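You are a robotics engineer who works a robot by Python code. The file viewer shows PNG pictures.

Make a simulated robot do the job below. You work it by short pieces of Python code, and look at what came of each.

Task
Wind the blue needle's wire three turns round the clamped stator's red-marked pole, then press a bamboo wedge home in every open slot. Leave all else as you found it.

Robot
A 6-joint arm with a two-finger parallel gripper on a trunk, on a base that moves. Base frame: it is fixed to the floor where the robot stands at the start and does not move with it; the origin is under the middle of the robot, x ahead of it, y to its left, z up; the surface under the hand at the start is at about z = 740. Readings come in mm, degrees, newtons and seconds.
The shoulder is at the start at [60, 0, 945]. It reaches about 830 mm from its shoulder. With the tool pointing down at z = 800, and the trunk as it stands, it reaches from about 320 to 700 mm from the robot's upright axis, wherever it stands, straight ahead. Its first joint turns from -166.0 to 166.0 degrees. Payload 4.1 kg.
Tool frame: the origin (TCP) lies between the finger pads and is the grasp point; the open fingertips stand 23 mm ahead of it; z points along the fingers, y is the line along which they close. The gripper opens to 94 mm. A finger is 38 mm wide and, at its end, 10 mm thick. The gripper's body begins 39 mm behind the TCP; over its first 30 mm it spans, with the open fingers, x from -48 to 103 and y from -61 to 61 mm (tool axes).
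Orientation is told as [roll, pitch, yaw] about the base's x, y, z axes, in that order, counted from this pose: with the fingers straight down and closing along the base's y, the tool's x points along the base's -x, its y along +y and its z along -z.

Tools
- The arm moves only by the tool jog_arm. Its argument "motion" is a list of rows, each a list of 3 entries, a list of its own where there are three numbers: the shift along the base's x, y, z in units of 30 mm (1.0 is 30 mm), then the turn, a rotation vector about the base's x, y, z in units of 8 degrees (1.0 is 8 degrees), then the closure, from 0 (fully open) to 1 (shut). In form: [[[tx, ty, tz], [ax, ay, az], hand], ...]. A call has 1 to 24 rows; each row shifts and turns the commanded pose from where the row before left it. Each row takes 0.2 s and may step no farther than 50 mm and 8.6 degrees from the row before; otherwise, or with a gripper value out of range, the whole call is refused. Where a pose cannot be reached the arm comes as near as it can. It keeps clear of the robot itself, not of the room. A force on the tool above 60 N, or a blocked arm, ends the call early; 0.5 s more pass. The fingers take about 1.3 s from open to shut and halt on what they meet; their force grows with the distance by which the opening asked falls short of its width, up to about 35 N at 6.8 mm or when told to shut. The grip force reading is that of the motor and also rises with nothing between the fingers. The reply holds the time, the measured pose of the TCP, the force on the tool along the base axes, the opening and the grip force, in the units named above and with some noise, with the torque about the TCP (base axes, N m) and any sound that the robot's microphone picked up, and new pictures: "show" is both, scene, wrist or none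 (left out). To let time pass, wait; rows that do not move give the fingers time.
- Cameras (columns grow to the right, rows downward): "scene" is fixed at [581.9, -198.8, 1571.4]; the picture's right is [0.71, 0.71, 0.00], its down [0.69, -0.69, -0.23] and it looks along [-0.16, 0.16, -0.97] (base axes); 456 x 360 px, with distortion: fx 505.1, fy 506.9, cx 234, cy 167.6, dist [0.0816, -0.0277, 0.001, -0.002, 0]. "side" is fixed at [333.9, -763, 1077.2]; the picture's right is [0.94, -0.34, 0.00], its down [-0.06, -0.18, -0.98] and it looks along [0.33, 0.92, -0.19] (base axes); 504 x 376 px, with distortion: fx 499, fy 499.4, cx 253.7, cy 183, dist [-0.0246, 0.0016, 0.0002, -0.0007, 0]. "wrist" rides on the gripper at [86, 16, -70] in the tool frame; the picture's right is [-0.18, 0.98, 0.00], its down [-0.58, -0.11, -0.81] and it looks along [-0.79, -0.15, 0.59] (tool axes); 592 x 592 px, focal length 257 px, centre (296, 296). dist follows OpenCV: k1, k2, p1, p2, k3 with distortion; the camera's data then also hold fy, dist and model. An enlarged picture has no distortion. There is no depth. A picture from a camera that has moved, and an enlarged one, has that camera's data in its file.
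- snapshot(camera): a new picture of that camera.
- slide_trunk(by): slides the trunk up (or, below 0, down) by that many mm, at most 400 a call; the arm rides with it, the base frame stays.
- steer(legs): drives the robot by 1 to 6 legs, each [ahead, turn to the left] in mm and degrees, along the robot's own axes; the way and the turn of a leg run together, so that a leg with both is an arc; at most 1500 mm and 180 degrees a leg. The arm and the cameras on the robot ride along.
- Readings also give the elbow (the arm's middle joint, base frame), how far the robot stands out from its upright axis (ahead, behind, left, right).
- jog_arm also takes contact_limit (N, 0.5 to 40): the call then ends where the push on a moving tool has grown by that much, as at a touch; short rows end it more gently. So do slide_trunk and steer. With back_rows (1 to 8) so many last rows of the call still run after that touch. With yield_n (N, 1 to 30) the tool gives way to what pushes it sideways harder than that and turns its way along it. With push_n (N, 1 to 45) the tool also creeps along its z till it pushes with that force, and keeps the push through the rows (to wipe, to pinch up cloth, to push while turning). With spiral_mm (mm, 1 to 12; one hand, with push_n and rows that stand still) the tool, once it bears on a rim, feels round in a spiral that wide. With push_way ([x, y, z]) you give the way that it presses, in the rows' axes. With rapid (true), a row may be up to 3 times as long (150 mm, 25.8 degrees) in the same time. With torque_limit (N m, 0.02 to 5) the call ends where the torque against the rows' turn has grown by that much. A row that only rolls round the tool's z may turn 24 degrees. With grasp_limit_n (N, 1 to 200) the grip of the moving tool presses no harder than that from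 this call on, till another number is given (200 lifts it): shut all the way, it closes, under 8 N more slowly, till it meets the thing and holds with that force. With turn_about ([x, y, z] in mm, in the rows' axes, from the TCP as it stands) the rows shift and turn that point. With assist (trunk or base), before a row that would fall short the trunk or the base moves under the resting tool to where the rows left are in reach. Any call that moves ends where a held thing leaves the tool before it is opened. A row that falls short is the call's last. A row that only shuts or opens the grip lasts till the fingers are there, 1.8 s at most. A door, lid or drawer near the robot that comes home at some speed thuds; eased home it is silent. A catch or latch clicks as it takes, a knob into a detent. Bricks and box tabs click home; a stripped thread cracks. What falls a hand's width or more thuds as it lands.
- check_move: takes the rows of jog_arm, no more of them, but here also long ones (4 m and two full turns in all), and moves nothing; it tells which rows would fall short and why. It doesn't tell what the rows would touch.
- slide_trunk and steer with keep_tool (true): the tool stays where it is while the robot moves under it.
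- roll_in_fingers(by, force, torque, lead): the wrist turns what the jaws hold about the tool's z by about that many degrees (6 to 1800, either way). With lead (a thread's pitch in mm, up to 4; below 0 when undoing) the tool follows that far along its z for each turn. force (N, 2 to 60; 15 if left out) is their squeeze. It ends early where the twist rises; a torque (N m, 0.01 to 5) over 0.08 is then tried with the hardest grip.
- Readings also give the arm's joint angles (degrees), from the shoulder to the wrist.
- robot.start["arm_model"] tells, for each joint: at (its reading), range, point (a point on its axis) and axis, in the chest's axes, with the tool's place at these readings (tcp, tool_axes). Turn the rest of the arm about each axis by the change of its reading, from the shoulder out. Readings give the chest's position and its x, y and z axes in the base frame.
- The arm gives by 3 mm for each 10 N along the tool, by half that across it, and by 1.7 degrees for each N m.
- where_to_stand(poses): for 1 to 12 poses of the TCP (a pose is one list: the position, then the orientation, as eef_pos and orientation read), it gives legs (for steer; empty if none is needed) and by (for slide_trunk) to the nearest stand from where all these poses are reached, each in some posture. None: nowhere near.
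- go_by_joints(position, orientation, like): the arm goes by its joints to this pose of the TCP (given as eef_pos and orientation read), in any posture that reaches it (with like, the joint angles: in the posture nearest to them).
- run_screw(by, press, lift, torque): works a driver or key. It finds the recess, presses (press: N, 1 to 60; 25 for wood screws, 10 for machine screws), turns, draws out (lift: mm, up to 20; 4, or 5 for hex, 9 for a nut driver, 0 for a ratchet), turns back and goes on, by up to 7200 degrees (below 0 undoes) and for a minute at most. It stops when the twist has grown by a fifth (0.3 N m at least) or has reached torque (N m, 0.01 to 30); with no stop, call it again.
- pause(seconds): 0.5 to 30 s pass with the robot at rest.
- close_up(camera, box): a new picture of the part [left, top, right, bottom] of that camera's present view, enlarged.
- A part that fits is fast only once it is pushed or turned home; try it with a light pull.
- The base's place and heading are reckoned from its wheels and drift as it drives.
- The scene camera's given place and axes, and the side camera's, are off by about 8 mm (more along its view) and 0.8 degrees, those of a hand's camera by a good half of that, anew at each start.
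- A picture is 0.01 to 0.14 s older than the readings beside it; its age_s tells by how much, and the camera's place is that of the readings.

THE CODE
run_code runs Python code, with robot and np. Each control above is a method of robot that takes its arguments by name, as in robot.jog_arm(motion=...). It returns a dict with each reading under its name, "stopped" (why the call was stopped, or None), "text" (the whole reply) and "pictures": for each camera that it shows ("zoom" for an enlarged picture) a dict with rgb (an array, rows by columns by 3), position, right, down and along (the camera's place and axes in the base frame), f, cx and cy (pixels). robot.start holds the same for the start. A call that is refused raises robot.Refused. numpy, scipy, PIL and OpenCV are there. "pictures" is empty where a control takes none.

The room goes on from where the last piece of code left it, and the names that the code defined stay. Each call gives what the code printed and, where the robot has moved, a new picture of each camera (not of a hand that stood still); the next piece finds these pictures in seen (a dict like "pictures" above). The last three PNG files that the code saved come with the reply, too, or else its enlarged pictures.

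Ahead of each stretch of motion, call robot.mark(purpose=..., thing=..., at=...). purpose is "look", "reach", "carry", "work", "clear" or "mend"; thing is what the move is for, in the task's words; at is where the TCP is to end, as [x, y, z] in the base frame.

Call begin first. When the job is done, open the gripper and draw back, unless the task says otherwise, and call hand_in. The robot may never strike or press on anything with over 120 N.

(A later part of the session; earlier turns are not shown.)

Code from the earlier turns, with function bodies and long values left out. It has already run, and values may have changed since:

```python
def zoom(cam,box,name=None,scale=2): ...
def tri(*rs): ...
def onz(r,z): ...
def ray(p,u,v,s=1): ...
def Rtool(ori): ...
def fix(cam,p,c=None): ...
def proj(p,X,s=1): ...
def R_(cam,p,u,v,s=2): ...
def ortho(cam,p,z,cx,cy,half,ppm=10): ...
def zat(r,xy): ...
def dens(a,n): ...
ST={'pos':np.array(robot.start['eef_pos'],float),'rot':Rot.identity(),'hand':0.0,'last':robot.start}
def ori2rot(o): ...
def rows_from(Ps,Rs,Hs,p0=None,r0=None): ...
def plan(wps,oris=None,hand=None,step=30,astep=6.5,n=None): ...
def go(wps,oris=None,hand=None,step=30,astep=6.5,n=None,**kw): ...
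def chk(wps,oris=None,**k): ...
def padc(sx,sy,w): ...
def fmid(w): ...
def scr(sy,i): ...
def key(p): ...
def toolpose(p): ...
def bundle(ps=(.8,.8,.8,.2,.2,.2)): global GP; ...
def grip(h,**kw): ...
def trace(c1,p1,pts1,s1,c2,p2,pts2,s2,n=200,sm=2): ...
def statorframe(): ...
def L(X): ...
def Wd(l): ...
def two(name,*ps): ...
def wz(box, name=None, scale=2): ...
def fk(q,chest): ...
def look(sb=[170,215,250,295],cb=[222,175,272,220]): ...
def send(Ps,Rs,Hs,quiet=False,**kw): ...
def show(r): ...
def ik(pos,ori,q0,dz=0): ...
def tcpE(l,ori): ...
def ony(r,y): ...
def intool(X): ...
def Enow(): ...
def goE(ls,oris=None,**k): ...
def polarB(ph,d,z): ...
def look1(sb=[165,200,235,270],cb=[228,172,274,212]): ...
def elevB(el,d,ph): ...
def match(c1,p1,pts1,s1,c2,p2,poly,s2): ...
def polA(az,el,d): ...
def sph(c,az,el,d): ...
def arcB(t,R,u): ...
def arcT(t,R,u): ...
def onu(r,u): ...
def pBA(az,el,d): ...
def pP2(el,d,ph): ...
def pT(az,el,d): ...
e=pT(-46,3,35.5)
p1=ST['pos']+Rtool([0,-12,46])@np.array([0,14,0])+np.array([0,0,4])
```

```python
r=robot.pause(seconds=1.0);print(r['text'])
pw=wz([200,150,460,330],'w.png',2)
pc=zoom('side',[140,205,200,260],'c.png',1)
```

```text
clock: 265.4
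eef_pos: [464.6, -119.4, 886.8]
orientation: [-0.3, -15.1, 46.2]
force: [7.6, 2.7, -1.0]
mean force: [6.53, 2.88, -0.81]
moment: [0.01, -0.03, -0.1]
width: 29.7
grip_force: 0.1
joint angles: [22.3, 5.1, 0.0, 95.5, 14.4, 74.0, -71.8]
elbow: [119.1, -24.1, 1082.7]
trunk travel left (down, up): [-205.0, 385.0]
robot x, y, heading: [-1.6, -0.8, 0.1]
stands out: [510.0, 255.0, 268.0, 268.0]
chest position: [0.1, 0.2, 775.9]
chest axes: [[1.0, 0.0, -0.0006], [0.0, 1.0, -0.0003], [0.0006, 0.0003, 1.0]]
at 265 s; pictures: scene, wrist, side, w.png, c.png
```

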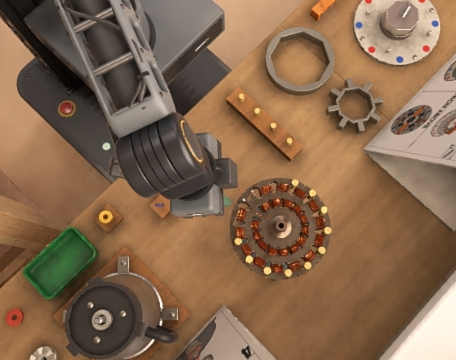

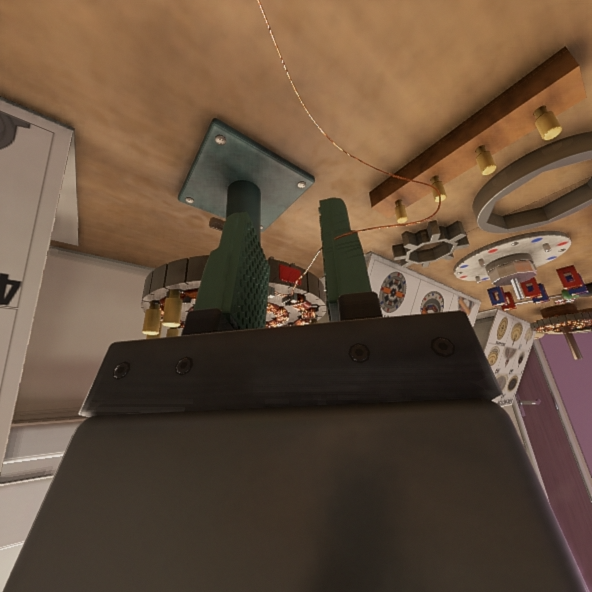

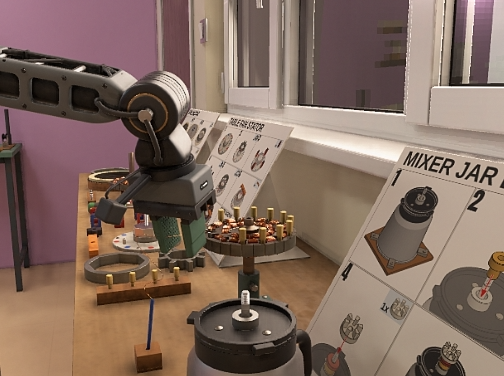

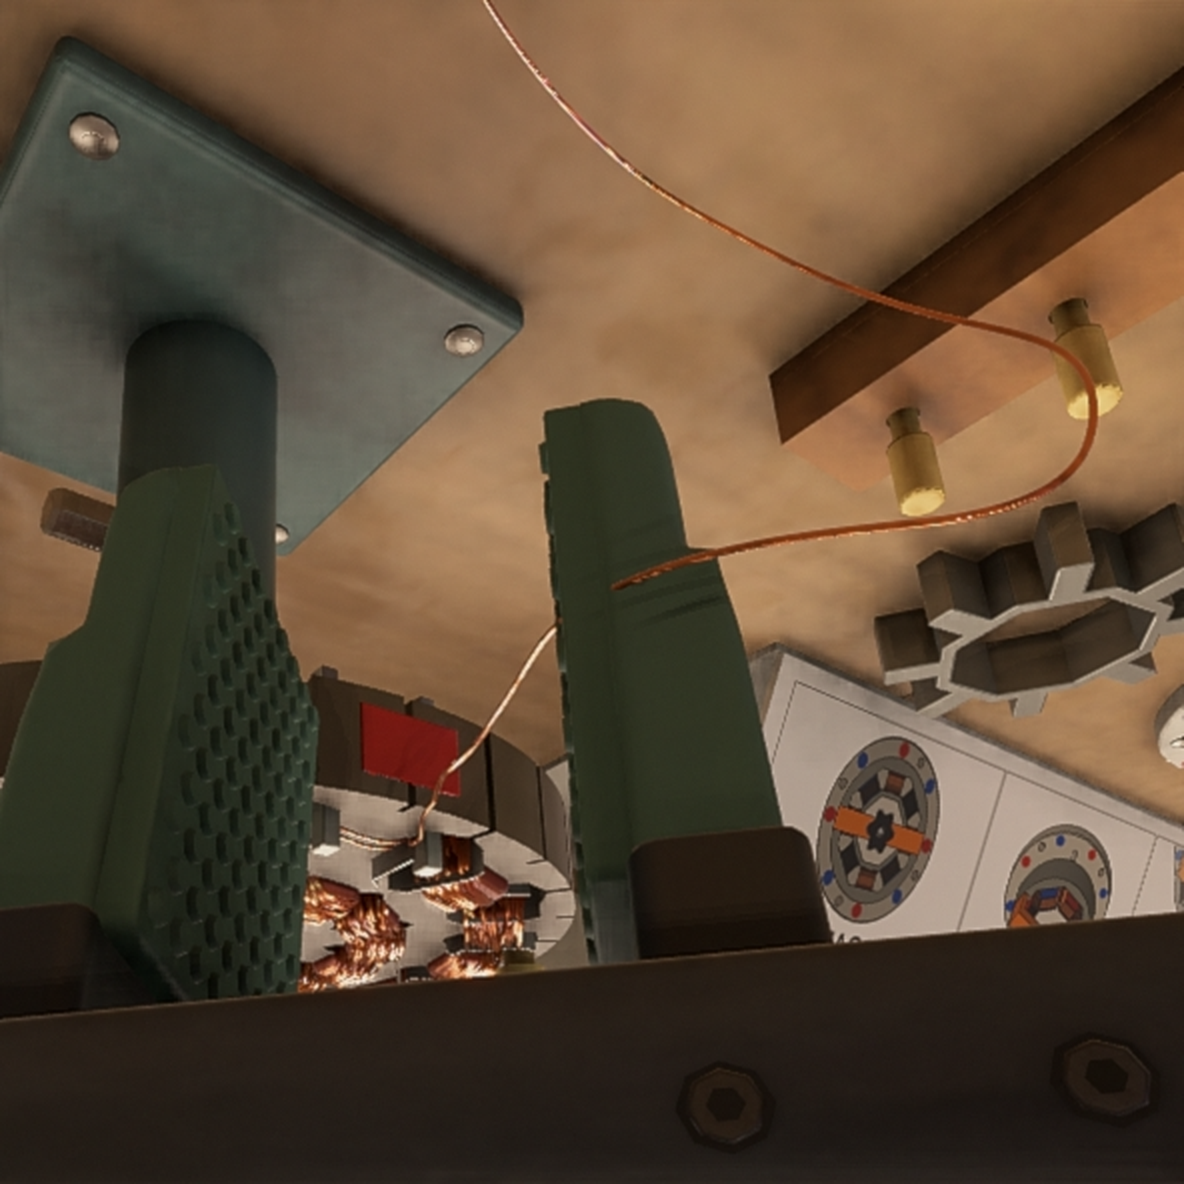

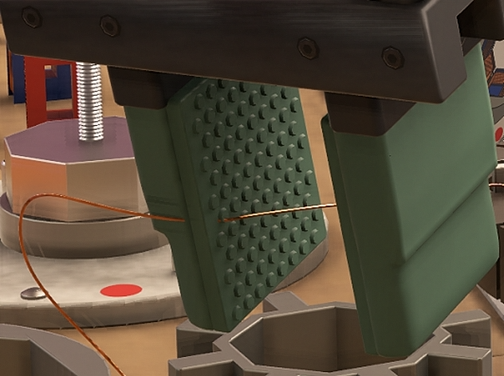

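```python
def fingerpts(pos,ori,w):
    R=Rtool(ori);out=[]
    for s in (-1,1):
        for x in np.linspace(-19,19,9):
            for z in np.linspace(-39,23,14):
                for t in (0,10 if z>3 else 14):
                    out.append(pos+R@np.array([x,s*(w/2+t),z]))
    return np.array([L(p) for p in out])
def clear_rim(pos,ori,w):
    Q=fingerpts(pos,ori,w);r=np.hypot(Q[:,0],Q[:,1])
    d=np.hypot(np.maximum(r-69.2,0),np.maximum(np.maximum(Q[:,2]-0,-16-Q[:,2]),0));i=d.argmin();return d[i].round(1),Q[i].round(1)
o=[0,-15,46];R=Rtool(o)
snag=ST['pos']+R@np.array([18,15,2]);print('snag',L(snag).round(1))
dirw=Wd([58.8,6.5,2])-snag;print(np.linalg.norm(dirw),R.T@dirw/np.linalg.norm(dirw))
for k in (0,5,8,11): print(k,clear_rim(ST['pos']+k*dirw/np.linalg.norm(dirw),o,30))
```

```text
snag [126.9 -26.1   8. ]
75.72180139343739 [-0.88 -0.36  0.32]
0 (np.float64(4.1), array([ 69.5, -23.3,  -2.7]))
5 (np.float64(0.0), array([ 65. , -21.1,  -3.1]))
8 (np.float64(0.0), array([ 62.3, -19.8,  -3.3]))
11 (np.float64(0.0), array([ 67. , -11.7,  -3.6]))
at 265 s; pictures: none, as the robot has not moved
```

```python
h=dirw.copy();h[2]=0;h/=np.linalg.norm(h)
p0=ST['pos'].copy()
w1=p0+2*h+[0,0,6];w2=p0+10*h+[0,0,13]
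print(clear_rim(w1,o,30),clear_rim(w2,o,30))
robot.mark(purpose='mend',thing='wire caught on the finger',at=list(map(float,w2)))
r=go([w1,w2],[[0,-12,46]]*2,step=3)
print(robot.pause(seconds=0.5)['mean force'])
pw=wz([230,170,430,330],'w.png',2)
a,b=look1(sb=[140,195,230,270],cb=[215,165,275,215])
```

```text
(np.float64(4.0), array([ 67.7, -22.4,   3.3])) (np.float64(8.2), array([ 66.8, -25.7,   7.9]))
t 267.1 pos [471.9, -116.7, 898.9] cmd [ 472.67 -115.51  901.19] ori [0.2, -15.0, 46.0] F [0.0, 1.0, 0.2]  w 30.0 g 0.0 J [21.5, 6.3, 0.0, 91.8, 14.3, 76.6, -70.3] 
[0.05, -0.1, -0.26]
at 268 s; pictures: scene, wrist, side, w.png, a.png
```

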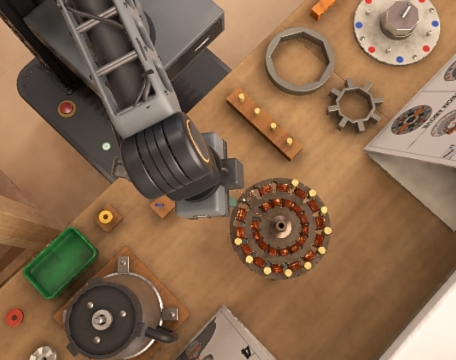

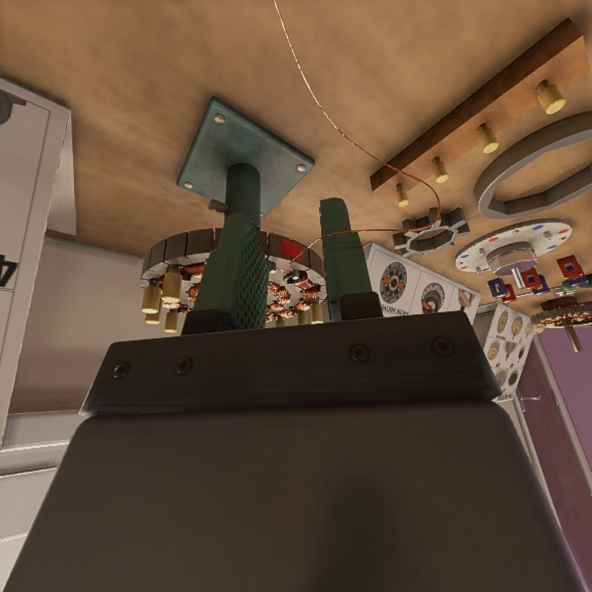

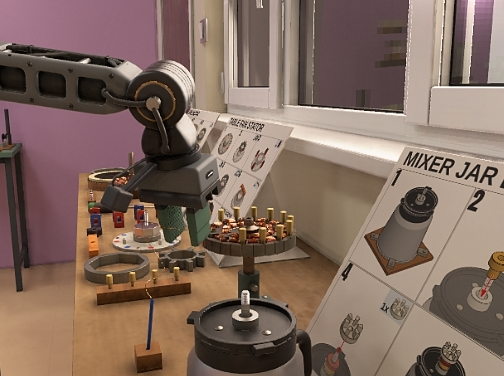

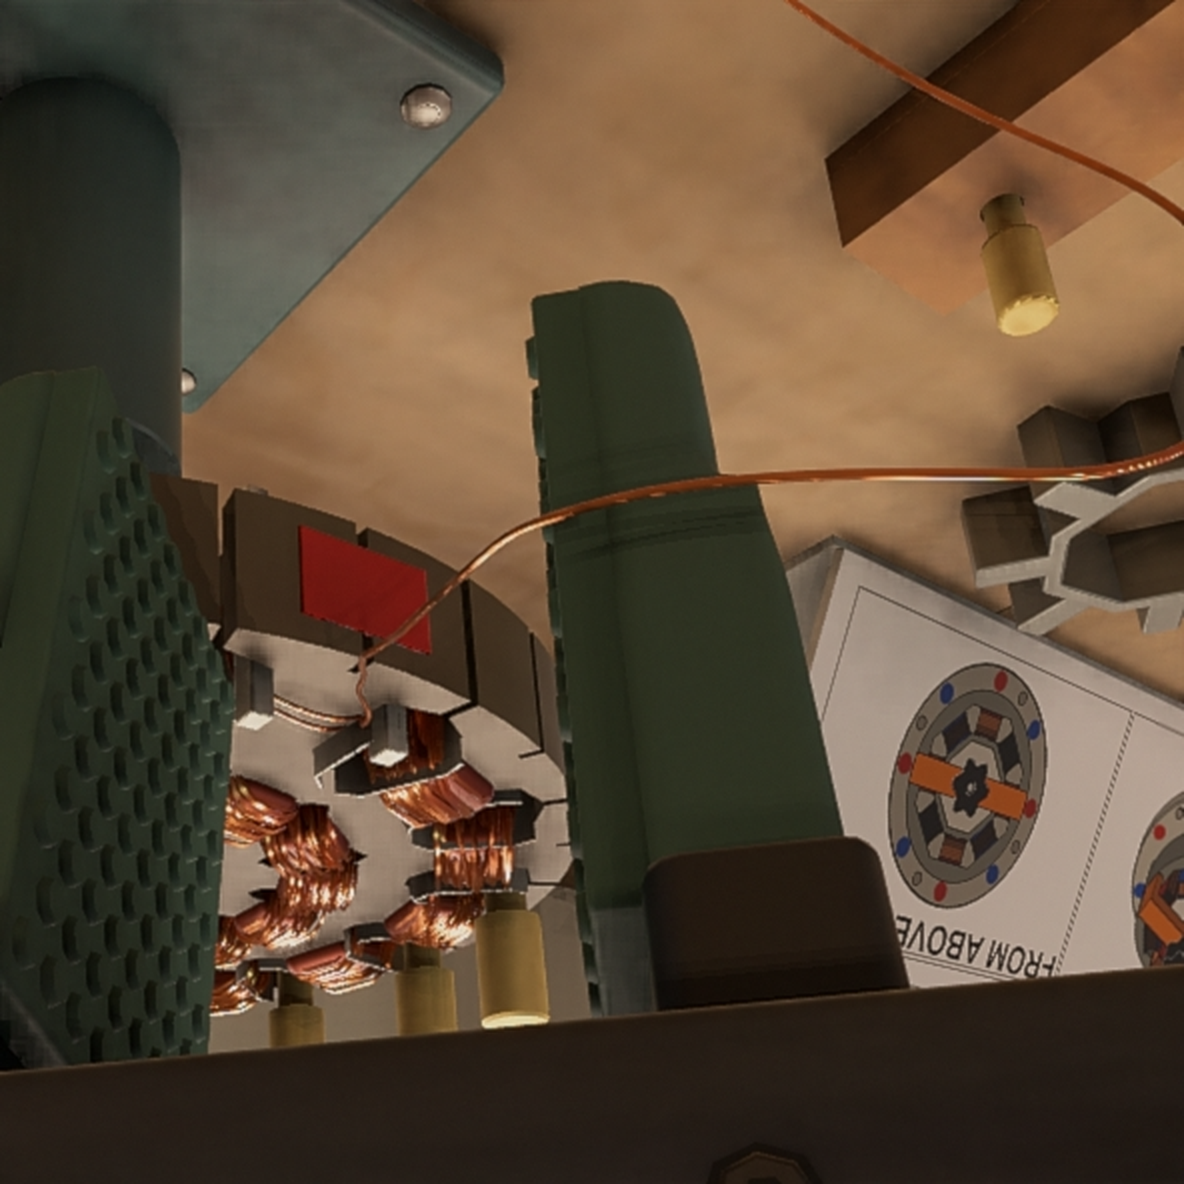

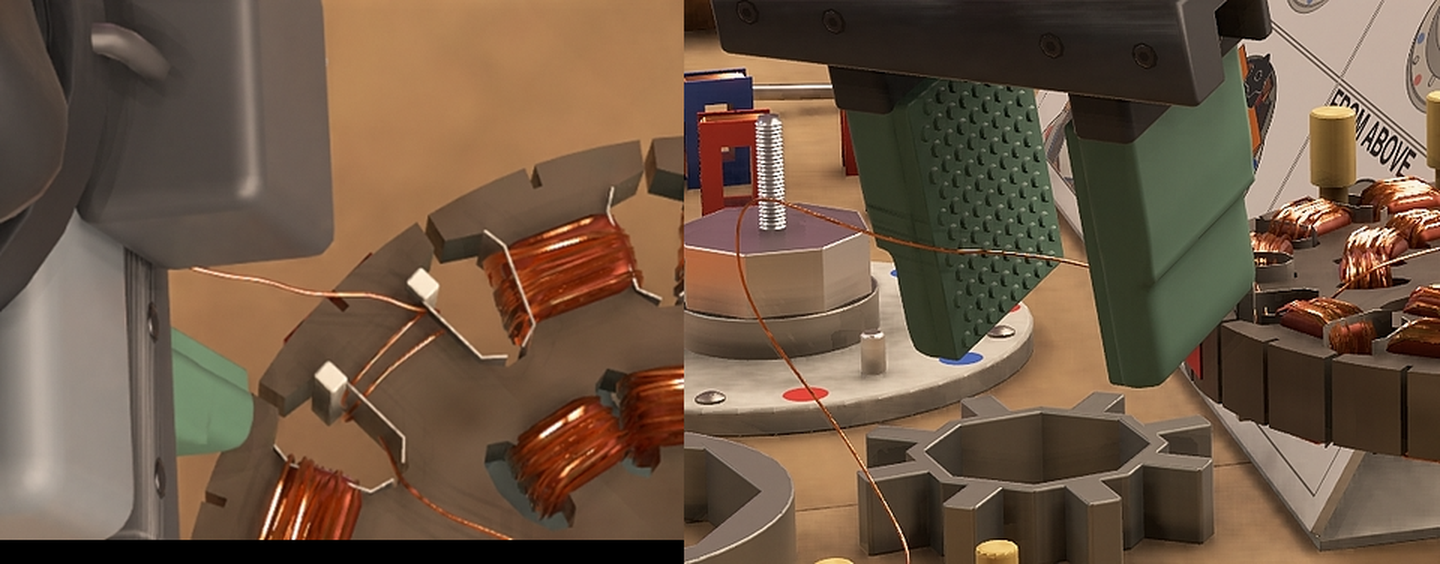

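```python
p0=ST['pos'].copy()
w1=p0+4*h+[0,0,16];w2=p0+5*h+[0,2,40];w3=np.array([474,-70,955.])
robot.mark(purpose='clear',thing='wire',at=list(map(float,w3)))
r=go([w1,w2,w3],[[0,-12,46],[0,-9,42],[0,0,20]],hand=1-22/94,step=9,contact_limit=4)
pw=wz([100,0,400,300],'w.png',2)
a,b=look1(sb=[130,190,260,330],cb=[150,150,290,240])
```

```text
t 271.6 pos [472.3, -71.2, 952.5] cmd [474. -70. 955.] ori [0.0, -2.7, 20.0] F [0.7, 0.3, 0.0]  w 22.0 g 0.0 J [10.3, 7.5, 0.0, 80.1, 1.5, 90.1, -30.3]
at 272 s; pictures: scene, wrist, side, w.png, a.png
```

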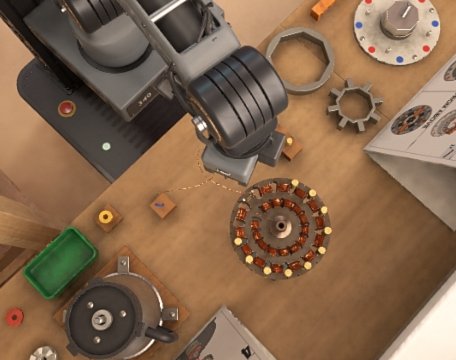

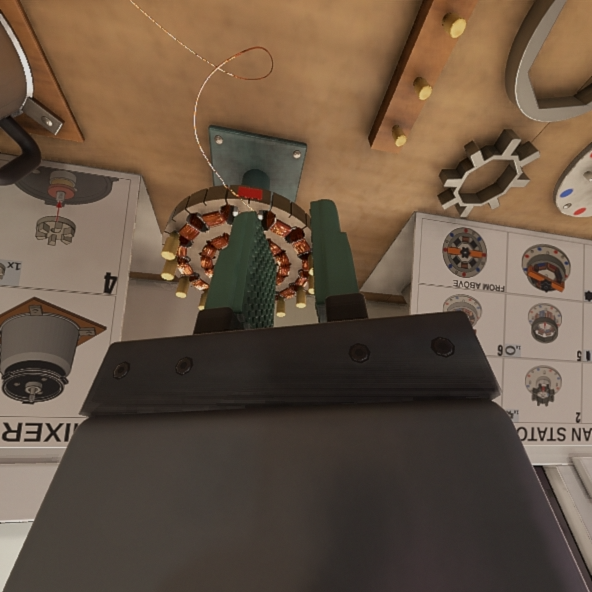

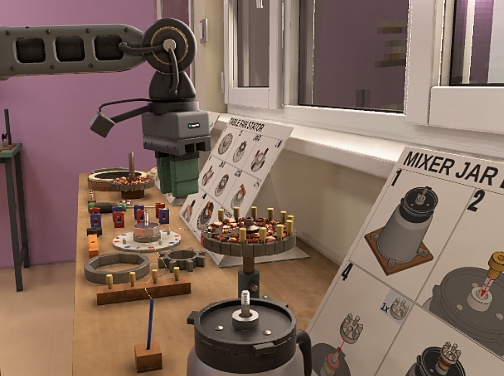

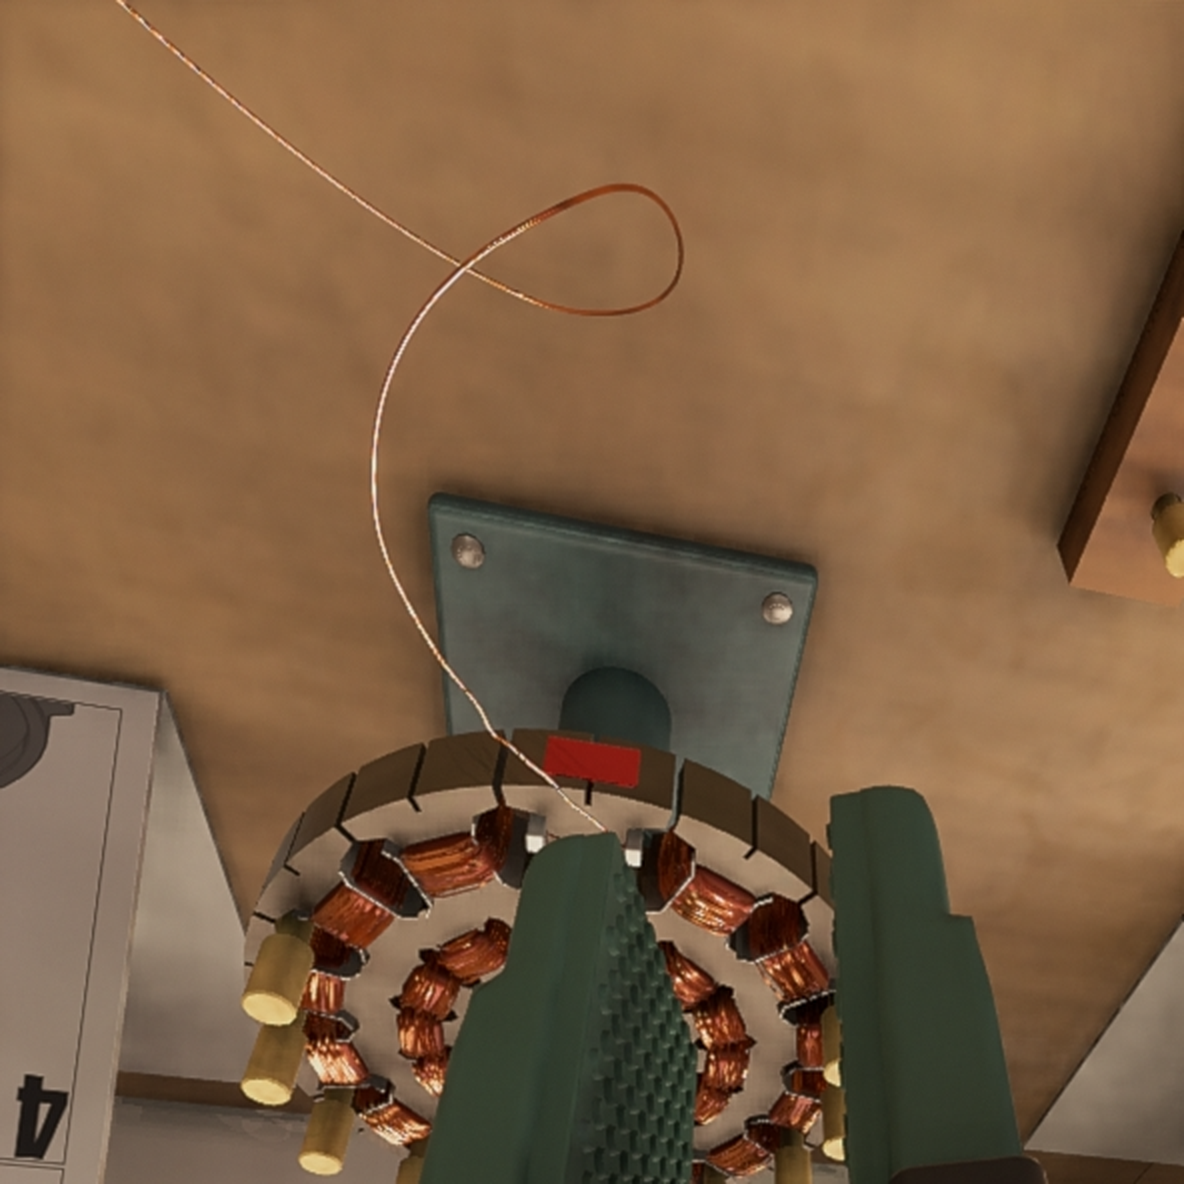

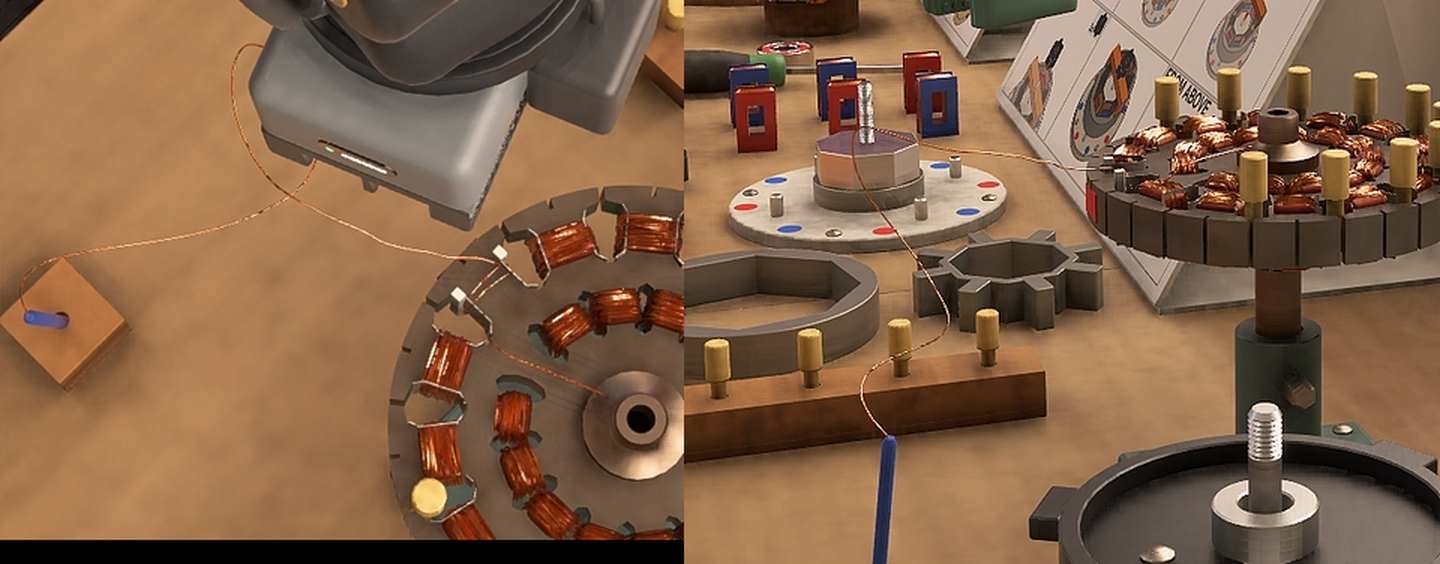

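```python
ps1=zoom('scene',[225,172,275,232],'s.png',2)
ps2=zoom('scene',[225,170,335,285],'s2.png',2)
pc=zoom('side',[95,255,200,310],'c.png',2)
```

```text
at 272 s; pictures: s.png, s2.png, c.png
```

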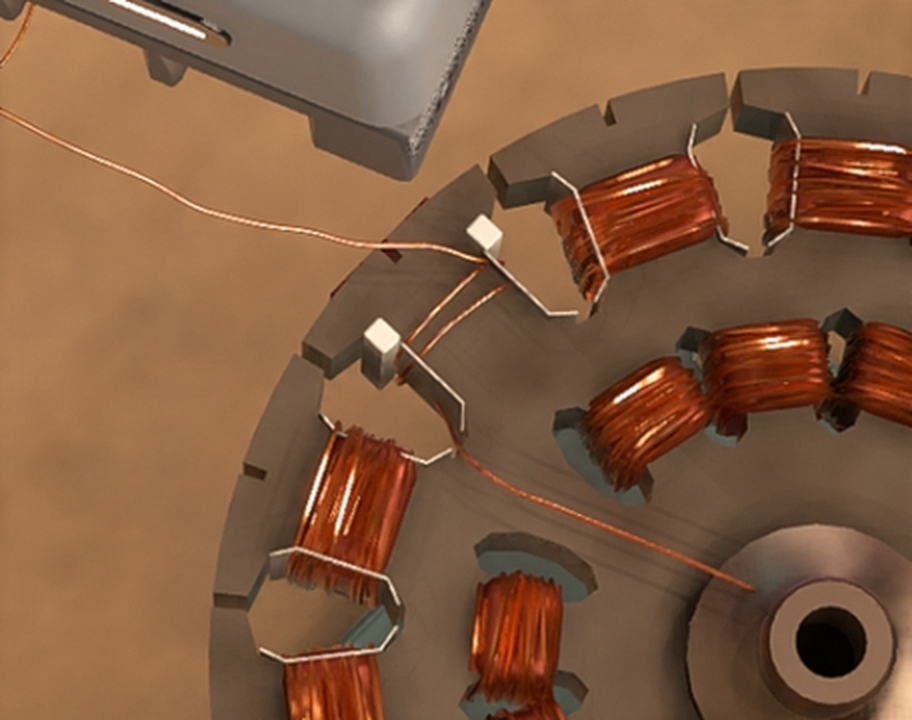

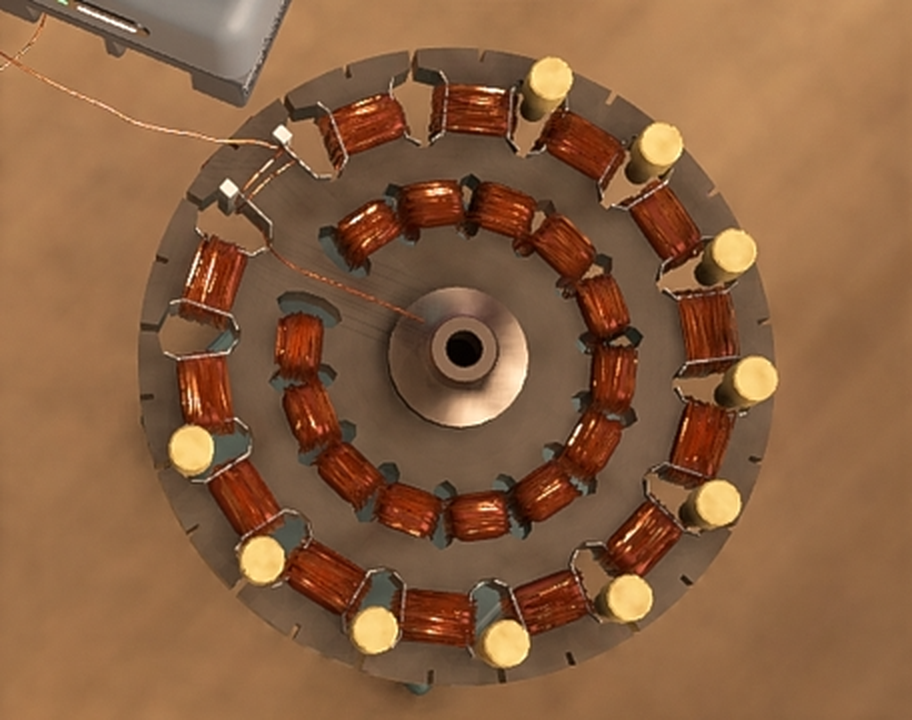

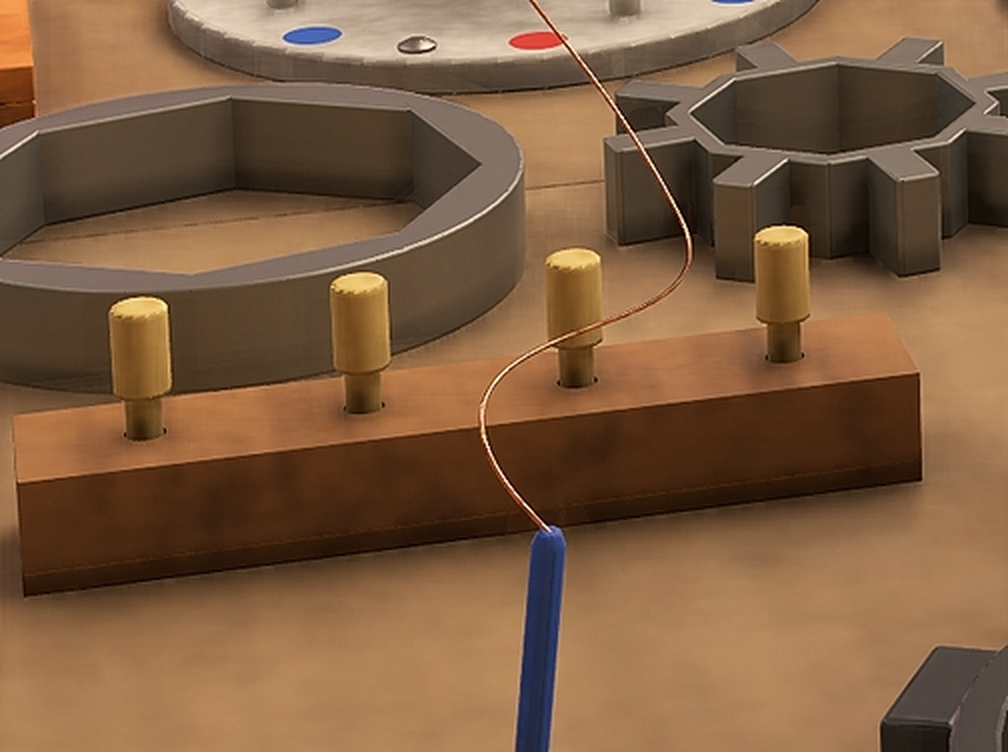

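```python
rs=[robot.snapshot(camera='wrist') for _ in range(4)]
print([ (x.get('eef_pos'),x.get('orientation')) for x in rs])
m=ST['last'];ST['pos']=np.array([472.3,-71.2,952.6]);ST['rot']=ori2rot([0,-2.7,20.0])
RACK=np.array([[377.4,31.2],[413.2,30.5],[449.1,29.8],[485.0,29.1]])
XO=8.0
tgt=np.array([RACK[3][0]+XO,RACK[3][1],822.])
robot.mark(purpose='reach',thing='bamboo wedge',at=[float(tgt[0]),float(tgt[1]),795.0])
r=go([[484,-12,908],[492,26,848],tgt],[[0,0,8],[0,0,0],[0,0,0]],hand=1-22/94,step=24)
print(robot.pause(seconds=0.5)['eef_pos'])
pw=wz([220,110,350,240],'w.png',2)
pc=zoom('side',[145,235,215,295],'c.png',2)
```

```text
[(None, None), (None, None), (None, None), (None, None)]
t 273.8 pos [494.2, 31.4, 821.7] cmd [493.   29.1 822. ] ori [-0.1, -0.2, 0.0] F [0.6, -0.3, -0.6]  w 22.0 g 0.0 J [-4.1, 12.5, 0.0, 96.0, -0.1, 71.3, 4.1] 
[494.3, 31.2, 822.2]
at 274 s; pictures: scene, wrist, side, w.png, c.png
```

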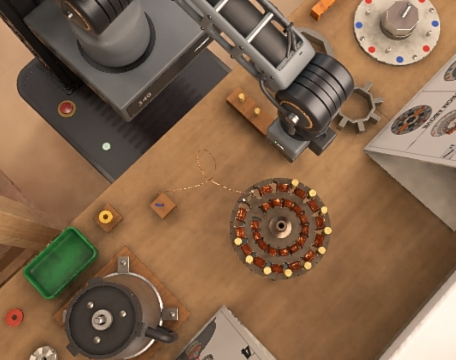

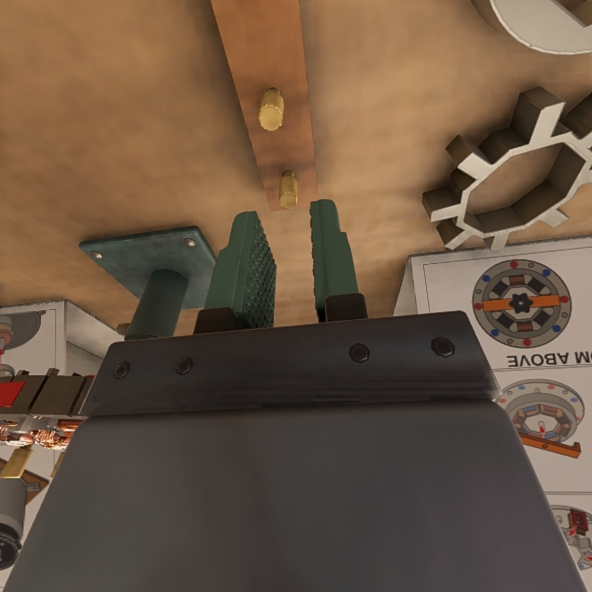

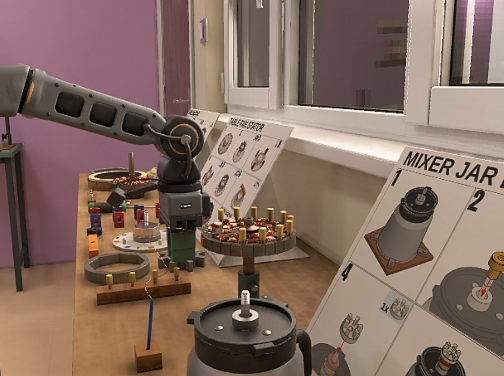

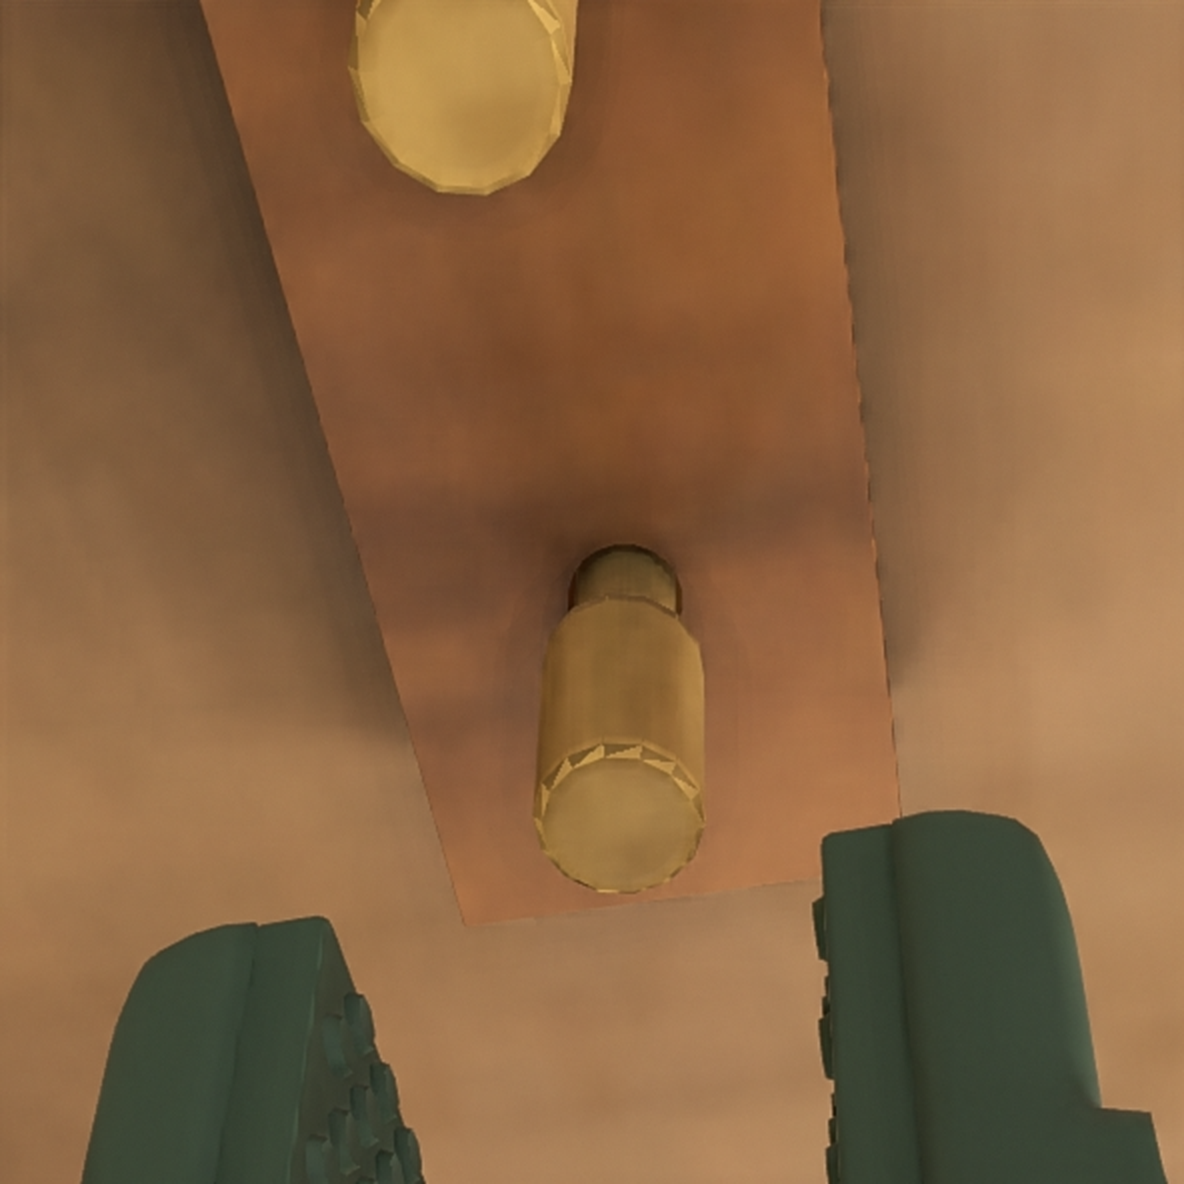

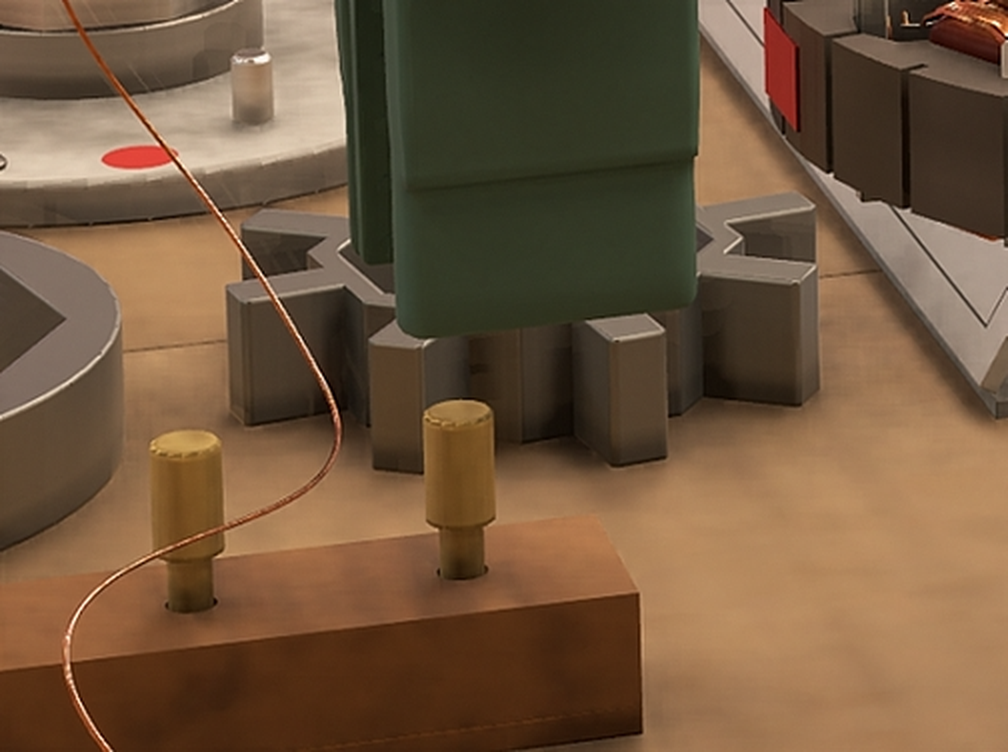

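```python
def tray(p,u,v,s=2):
    o,d=R_('wrist',p,u,v,s);return p['R'].T@(o-p['tcp']),p['R'].T@d
def tz(p,u,v,z,s=2):
    o,d=tray(p,u,v,s);return o+d*(z-o[2])/d[2]
print('tips',tz(pw,325,917,23).round(2),tz(pw,825,836,23).round(2))
for z in (38,39,40): print(z,tz(pw,620,826,z).round(2),np.linalg.norm(tz(pw,534,815,z+.7)-tz(pw,706,820,z+.7)).round(2),tz(pw,625,600,z+22.2).round(2),tz(pw,460,80,z).round(2))
# side: finger's outer tip edge against the wedge top
yf=31.2-21
for uv in [(400,338),(696,303)]: print('finger',ony(R_('side',pc,*uv),yf).round(1))
for uv,y in [((459,411),29.1),((461,521),29.1),((463,572),29.1),((186,442),29.8)]: print('wedge',ony(R_('side',pc,*uv),y).round(1))
print(pw['tcp_read'])
```

```text
tips [ 17.94 -12.22  23.  ] [18.03 11.83 23.  ]
38 [10.3   0.29 38.  ] 9.18 [10.27  0.18 60.2 ] [45.56  0.9  38.  ]
39 [ 9.64  0.13 39.  ] 9.26 [ 9.72  0.05 61.2 ] [45.22  0.75 39.  ]
40 [ 8.97 -0.03 40.  ] 9.35 [ 9.17 -0.08 62.2 ] [44.87  0.6  40.  ]
finger [474.3  10.2 801.1]
finger [513.2  10.2 801.3]
wedge [485.2  29.1 783.3]
wedge [485.   29.1 767.9]
wedge [485.1  29.1 760.7]
wedge [449.3  29.8 783.1]
[494.5   30.89 822.85]
at 274 s; pictures: none, as the robot has not moved
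```

```python
p=ST['pos']+[0,0.25,-28]
robot.mark(purpose='reach',thing='bamboo wedge',at=list(map(float,p)))
r=go([p],[[0,0,0]],hand=1-17/94,step=14)
r=grip(1.0)
print(r['text'][:400])
pw=wz([220,150,350,280],'w.png',1)
pc=zoom('side',[145,235,215,295],'c.png',1)
```

```text
t 275.6 pos [493.9, 30.8, 794.4] cmd [493.    29.35 794.  ] ori [-0.1, -0.2, 0.0] F [-0.4, -0.1, 0.3]  w 17.0 g 0.1 J [-3.9, 13.8, 0.0, 99.2, -0.1, 66.8, 3.9] 
t 276.6 pos [493.9, 31.2, 794.3] cmd [493.    29.35 794.  ] ori [0.0, -0.2, 0.0] F [-0.1, 1.0, -0.3] [0.19, 0.44, 0.08] w 7.9 g 35.1 J [-3.9, 13.8, 0.0, 99.2, 0.0, 66.8, 3.9] 
clock: 276.6
eef_pos: [493.9, 31.2, 794.3]
orientation: [0.0, -0.2, 0.0]
force: [-0.1, 1.0, -0.3]
mean force: [0.19, 0.44, 0.08]
moment: [0.01, 0.02, 0.0]
width: 7.9
grip_force: 35.1
joint angles: [-3.9, 13.8, 0.0, 99.2, 0.0, 66.8, 3.9]
elbow: [167.2, 5.4, 1068.0]
joints allow a turn about the tool's z of: [160.0, -170.0]
trunk travel left (down, up): [-205.0, 385.0]
robot x, y, heading: [-1.6, -0
at 277 s; pictures: scene, wrist, side, w.png, c.png
```

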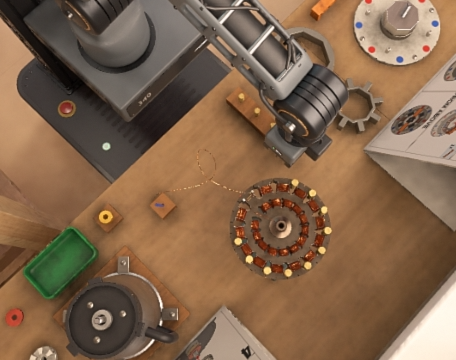

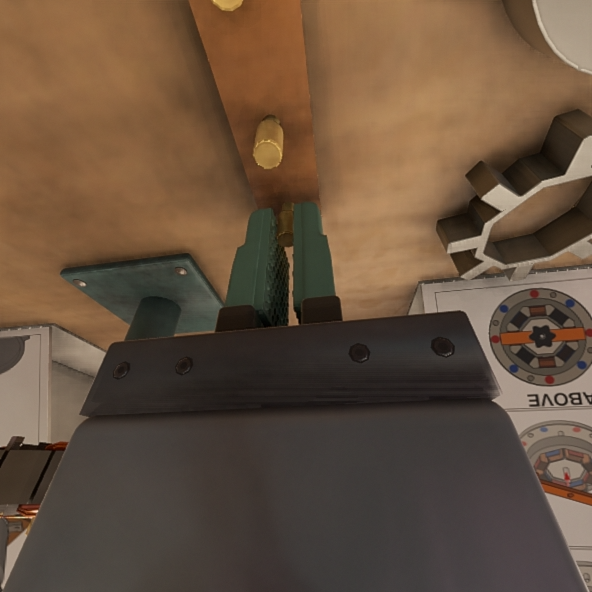

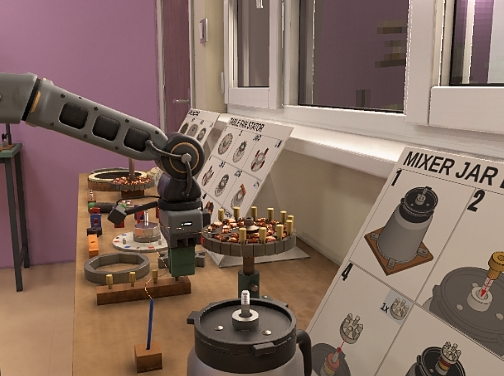

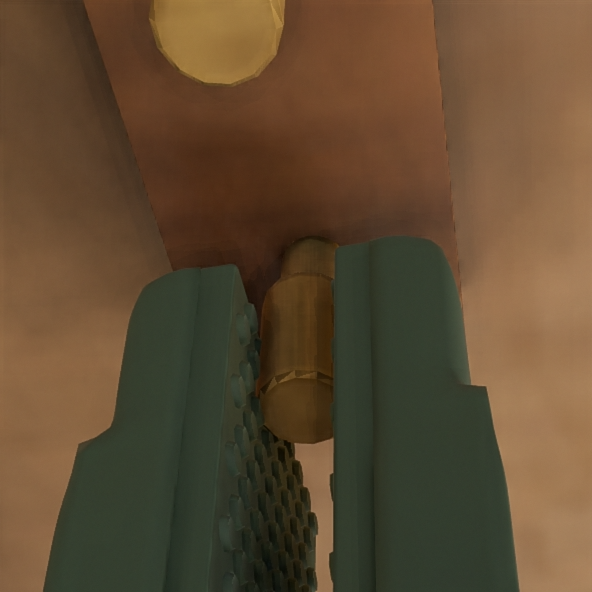

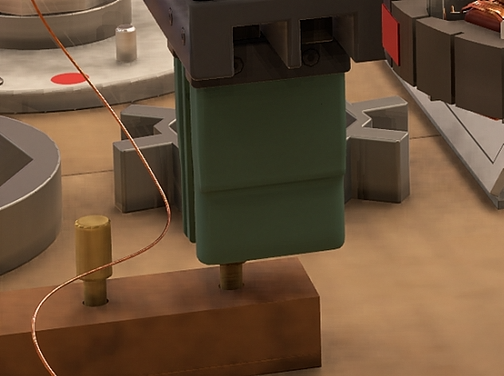

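```python
def slot(th,r=61.2,z=0): return Wd([r*np.cos(np.radians(th)),r*np.sin(np.radians(th)),z])
def slotyaw(th):
    d=slot(th)-Wd([0,0,0]);return float(np.degrees(np.arctan2(-d[1],-d[0])))
WT=np.array([9.2,0,11.5])   # wedge's head top in the tool frame
def tcpW(th,ztop,wt=None):
    o=[0,0,slotyaw(th)];return slot(th,z=ztop)-Rtool(o)@(WT if wt is None else wt),o
th=38.57
hov,oh=tcpW(th,52);print(hov,oh)
p0=ST['pos'].copy()
robot.mark(purpose='carry',thing='bamboo wedge',at=list(map(float,tcpW(th,20.8)[0])))
r=go([p0+[0,0,27]],[[0,0,0]],step=9,contact_limit=10)
if not r['stopped']:
    r=go([[496,18,890],[508,-22,938],hov+[-3,5,3],hov],[[0,0,-10],[0,0,-26],oh,oh],step=24)
print(robot.pause(seconds=0.5)['eef_pos'])
pw=wz([240,150,330,240],'w.png',2)
pc=zoom('side',[195,195,250,245],'c.png',2)
```

```text
[528.3  -64.37 937.07] [0, 0, -39.59100703585343]
t 278.3 pos [492.9, 29.1, 821.9] cmd [493.    29.35 821.  ] ori [-0.1, -0.2, 0.0] F [1.2, 1.2, 0.2]  w 7.9 g 34.9 J [-3.9, 12.5, 0.0, 96.2, -0.1, 71.1, 3.9] 
t 280.6 pos [526.6, -63.9, 936.6] cmd [528.3  -64.37 937.07] ori [0.2, 0.0, -39.4] F [-0.8, 0.1, -0.6]  w 7.9 g 34.9 J [7.9, 19.5, 0.0, 66.9, 0.1, 93.5, 31.5] 
[527.1, -63.6, 936.2]
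at 281 s; pictures: scene, wrist, side, w.png, c.png
```

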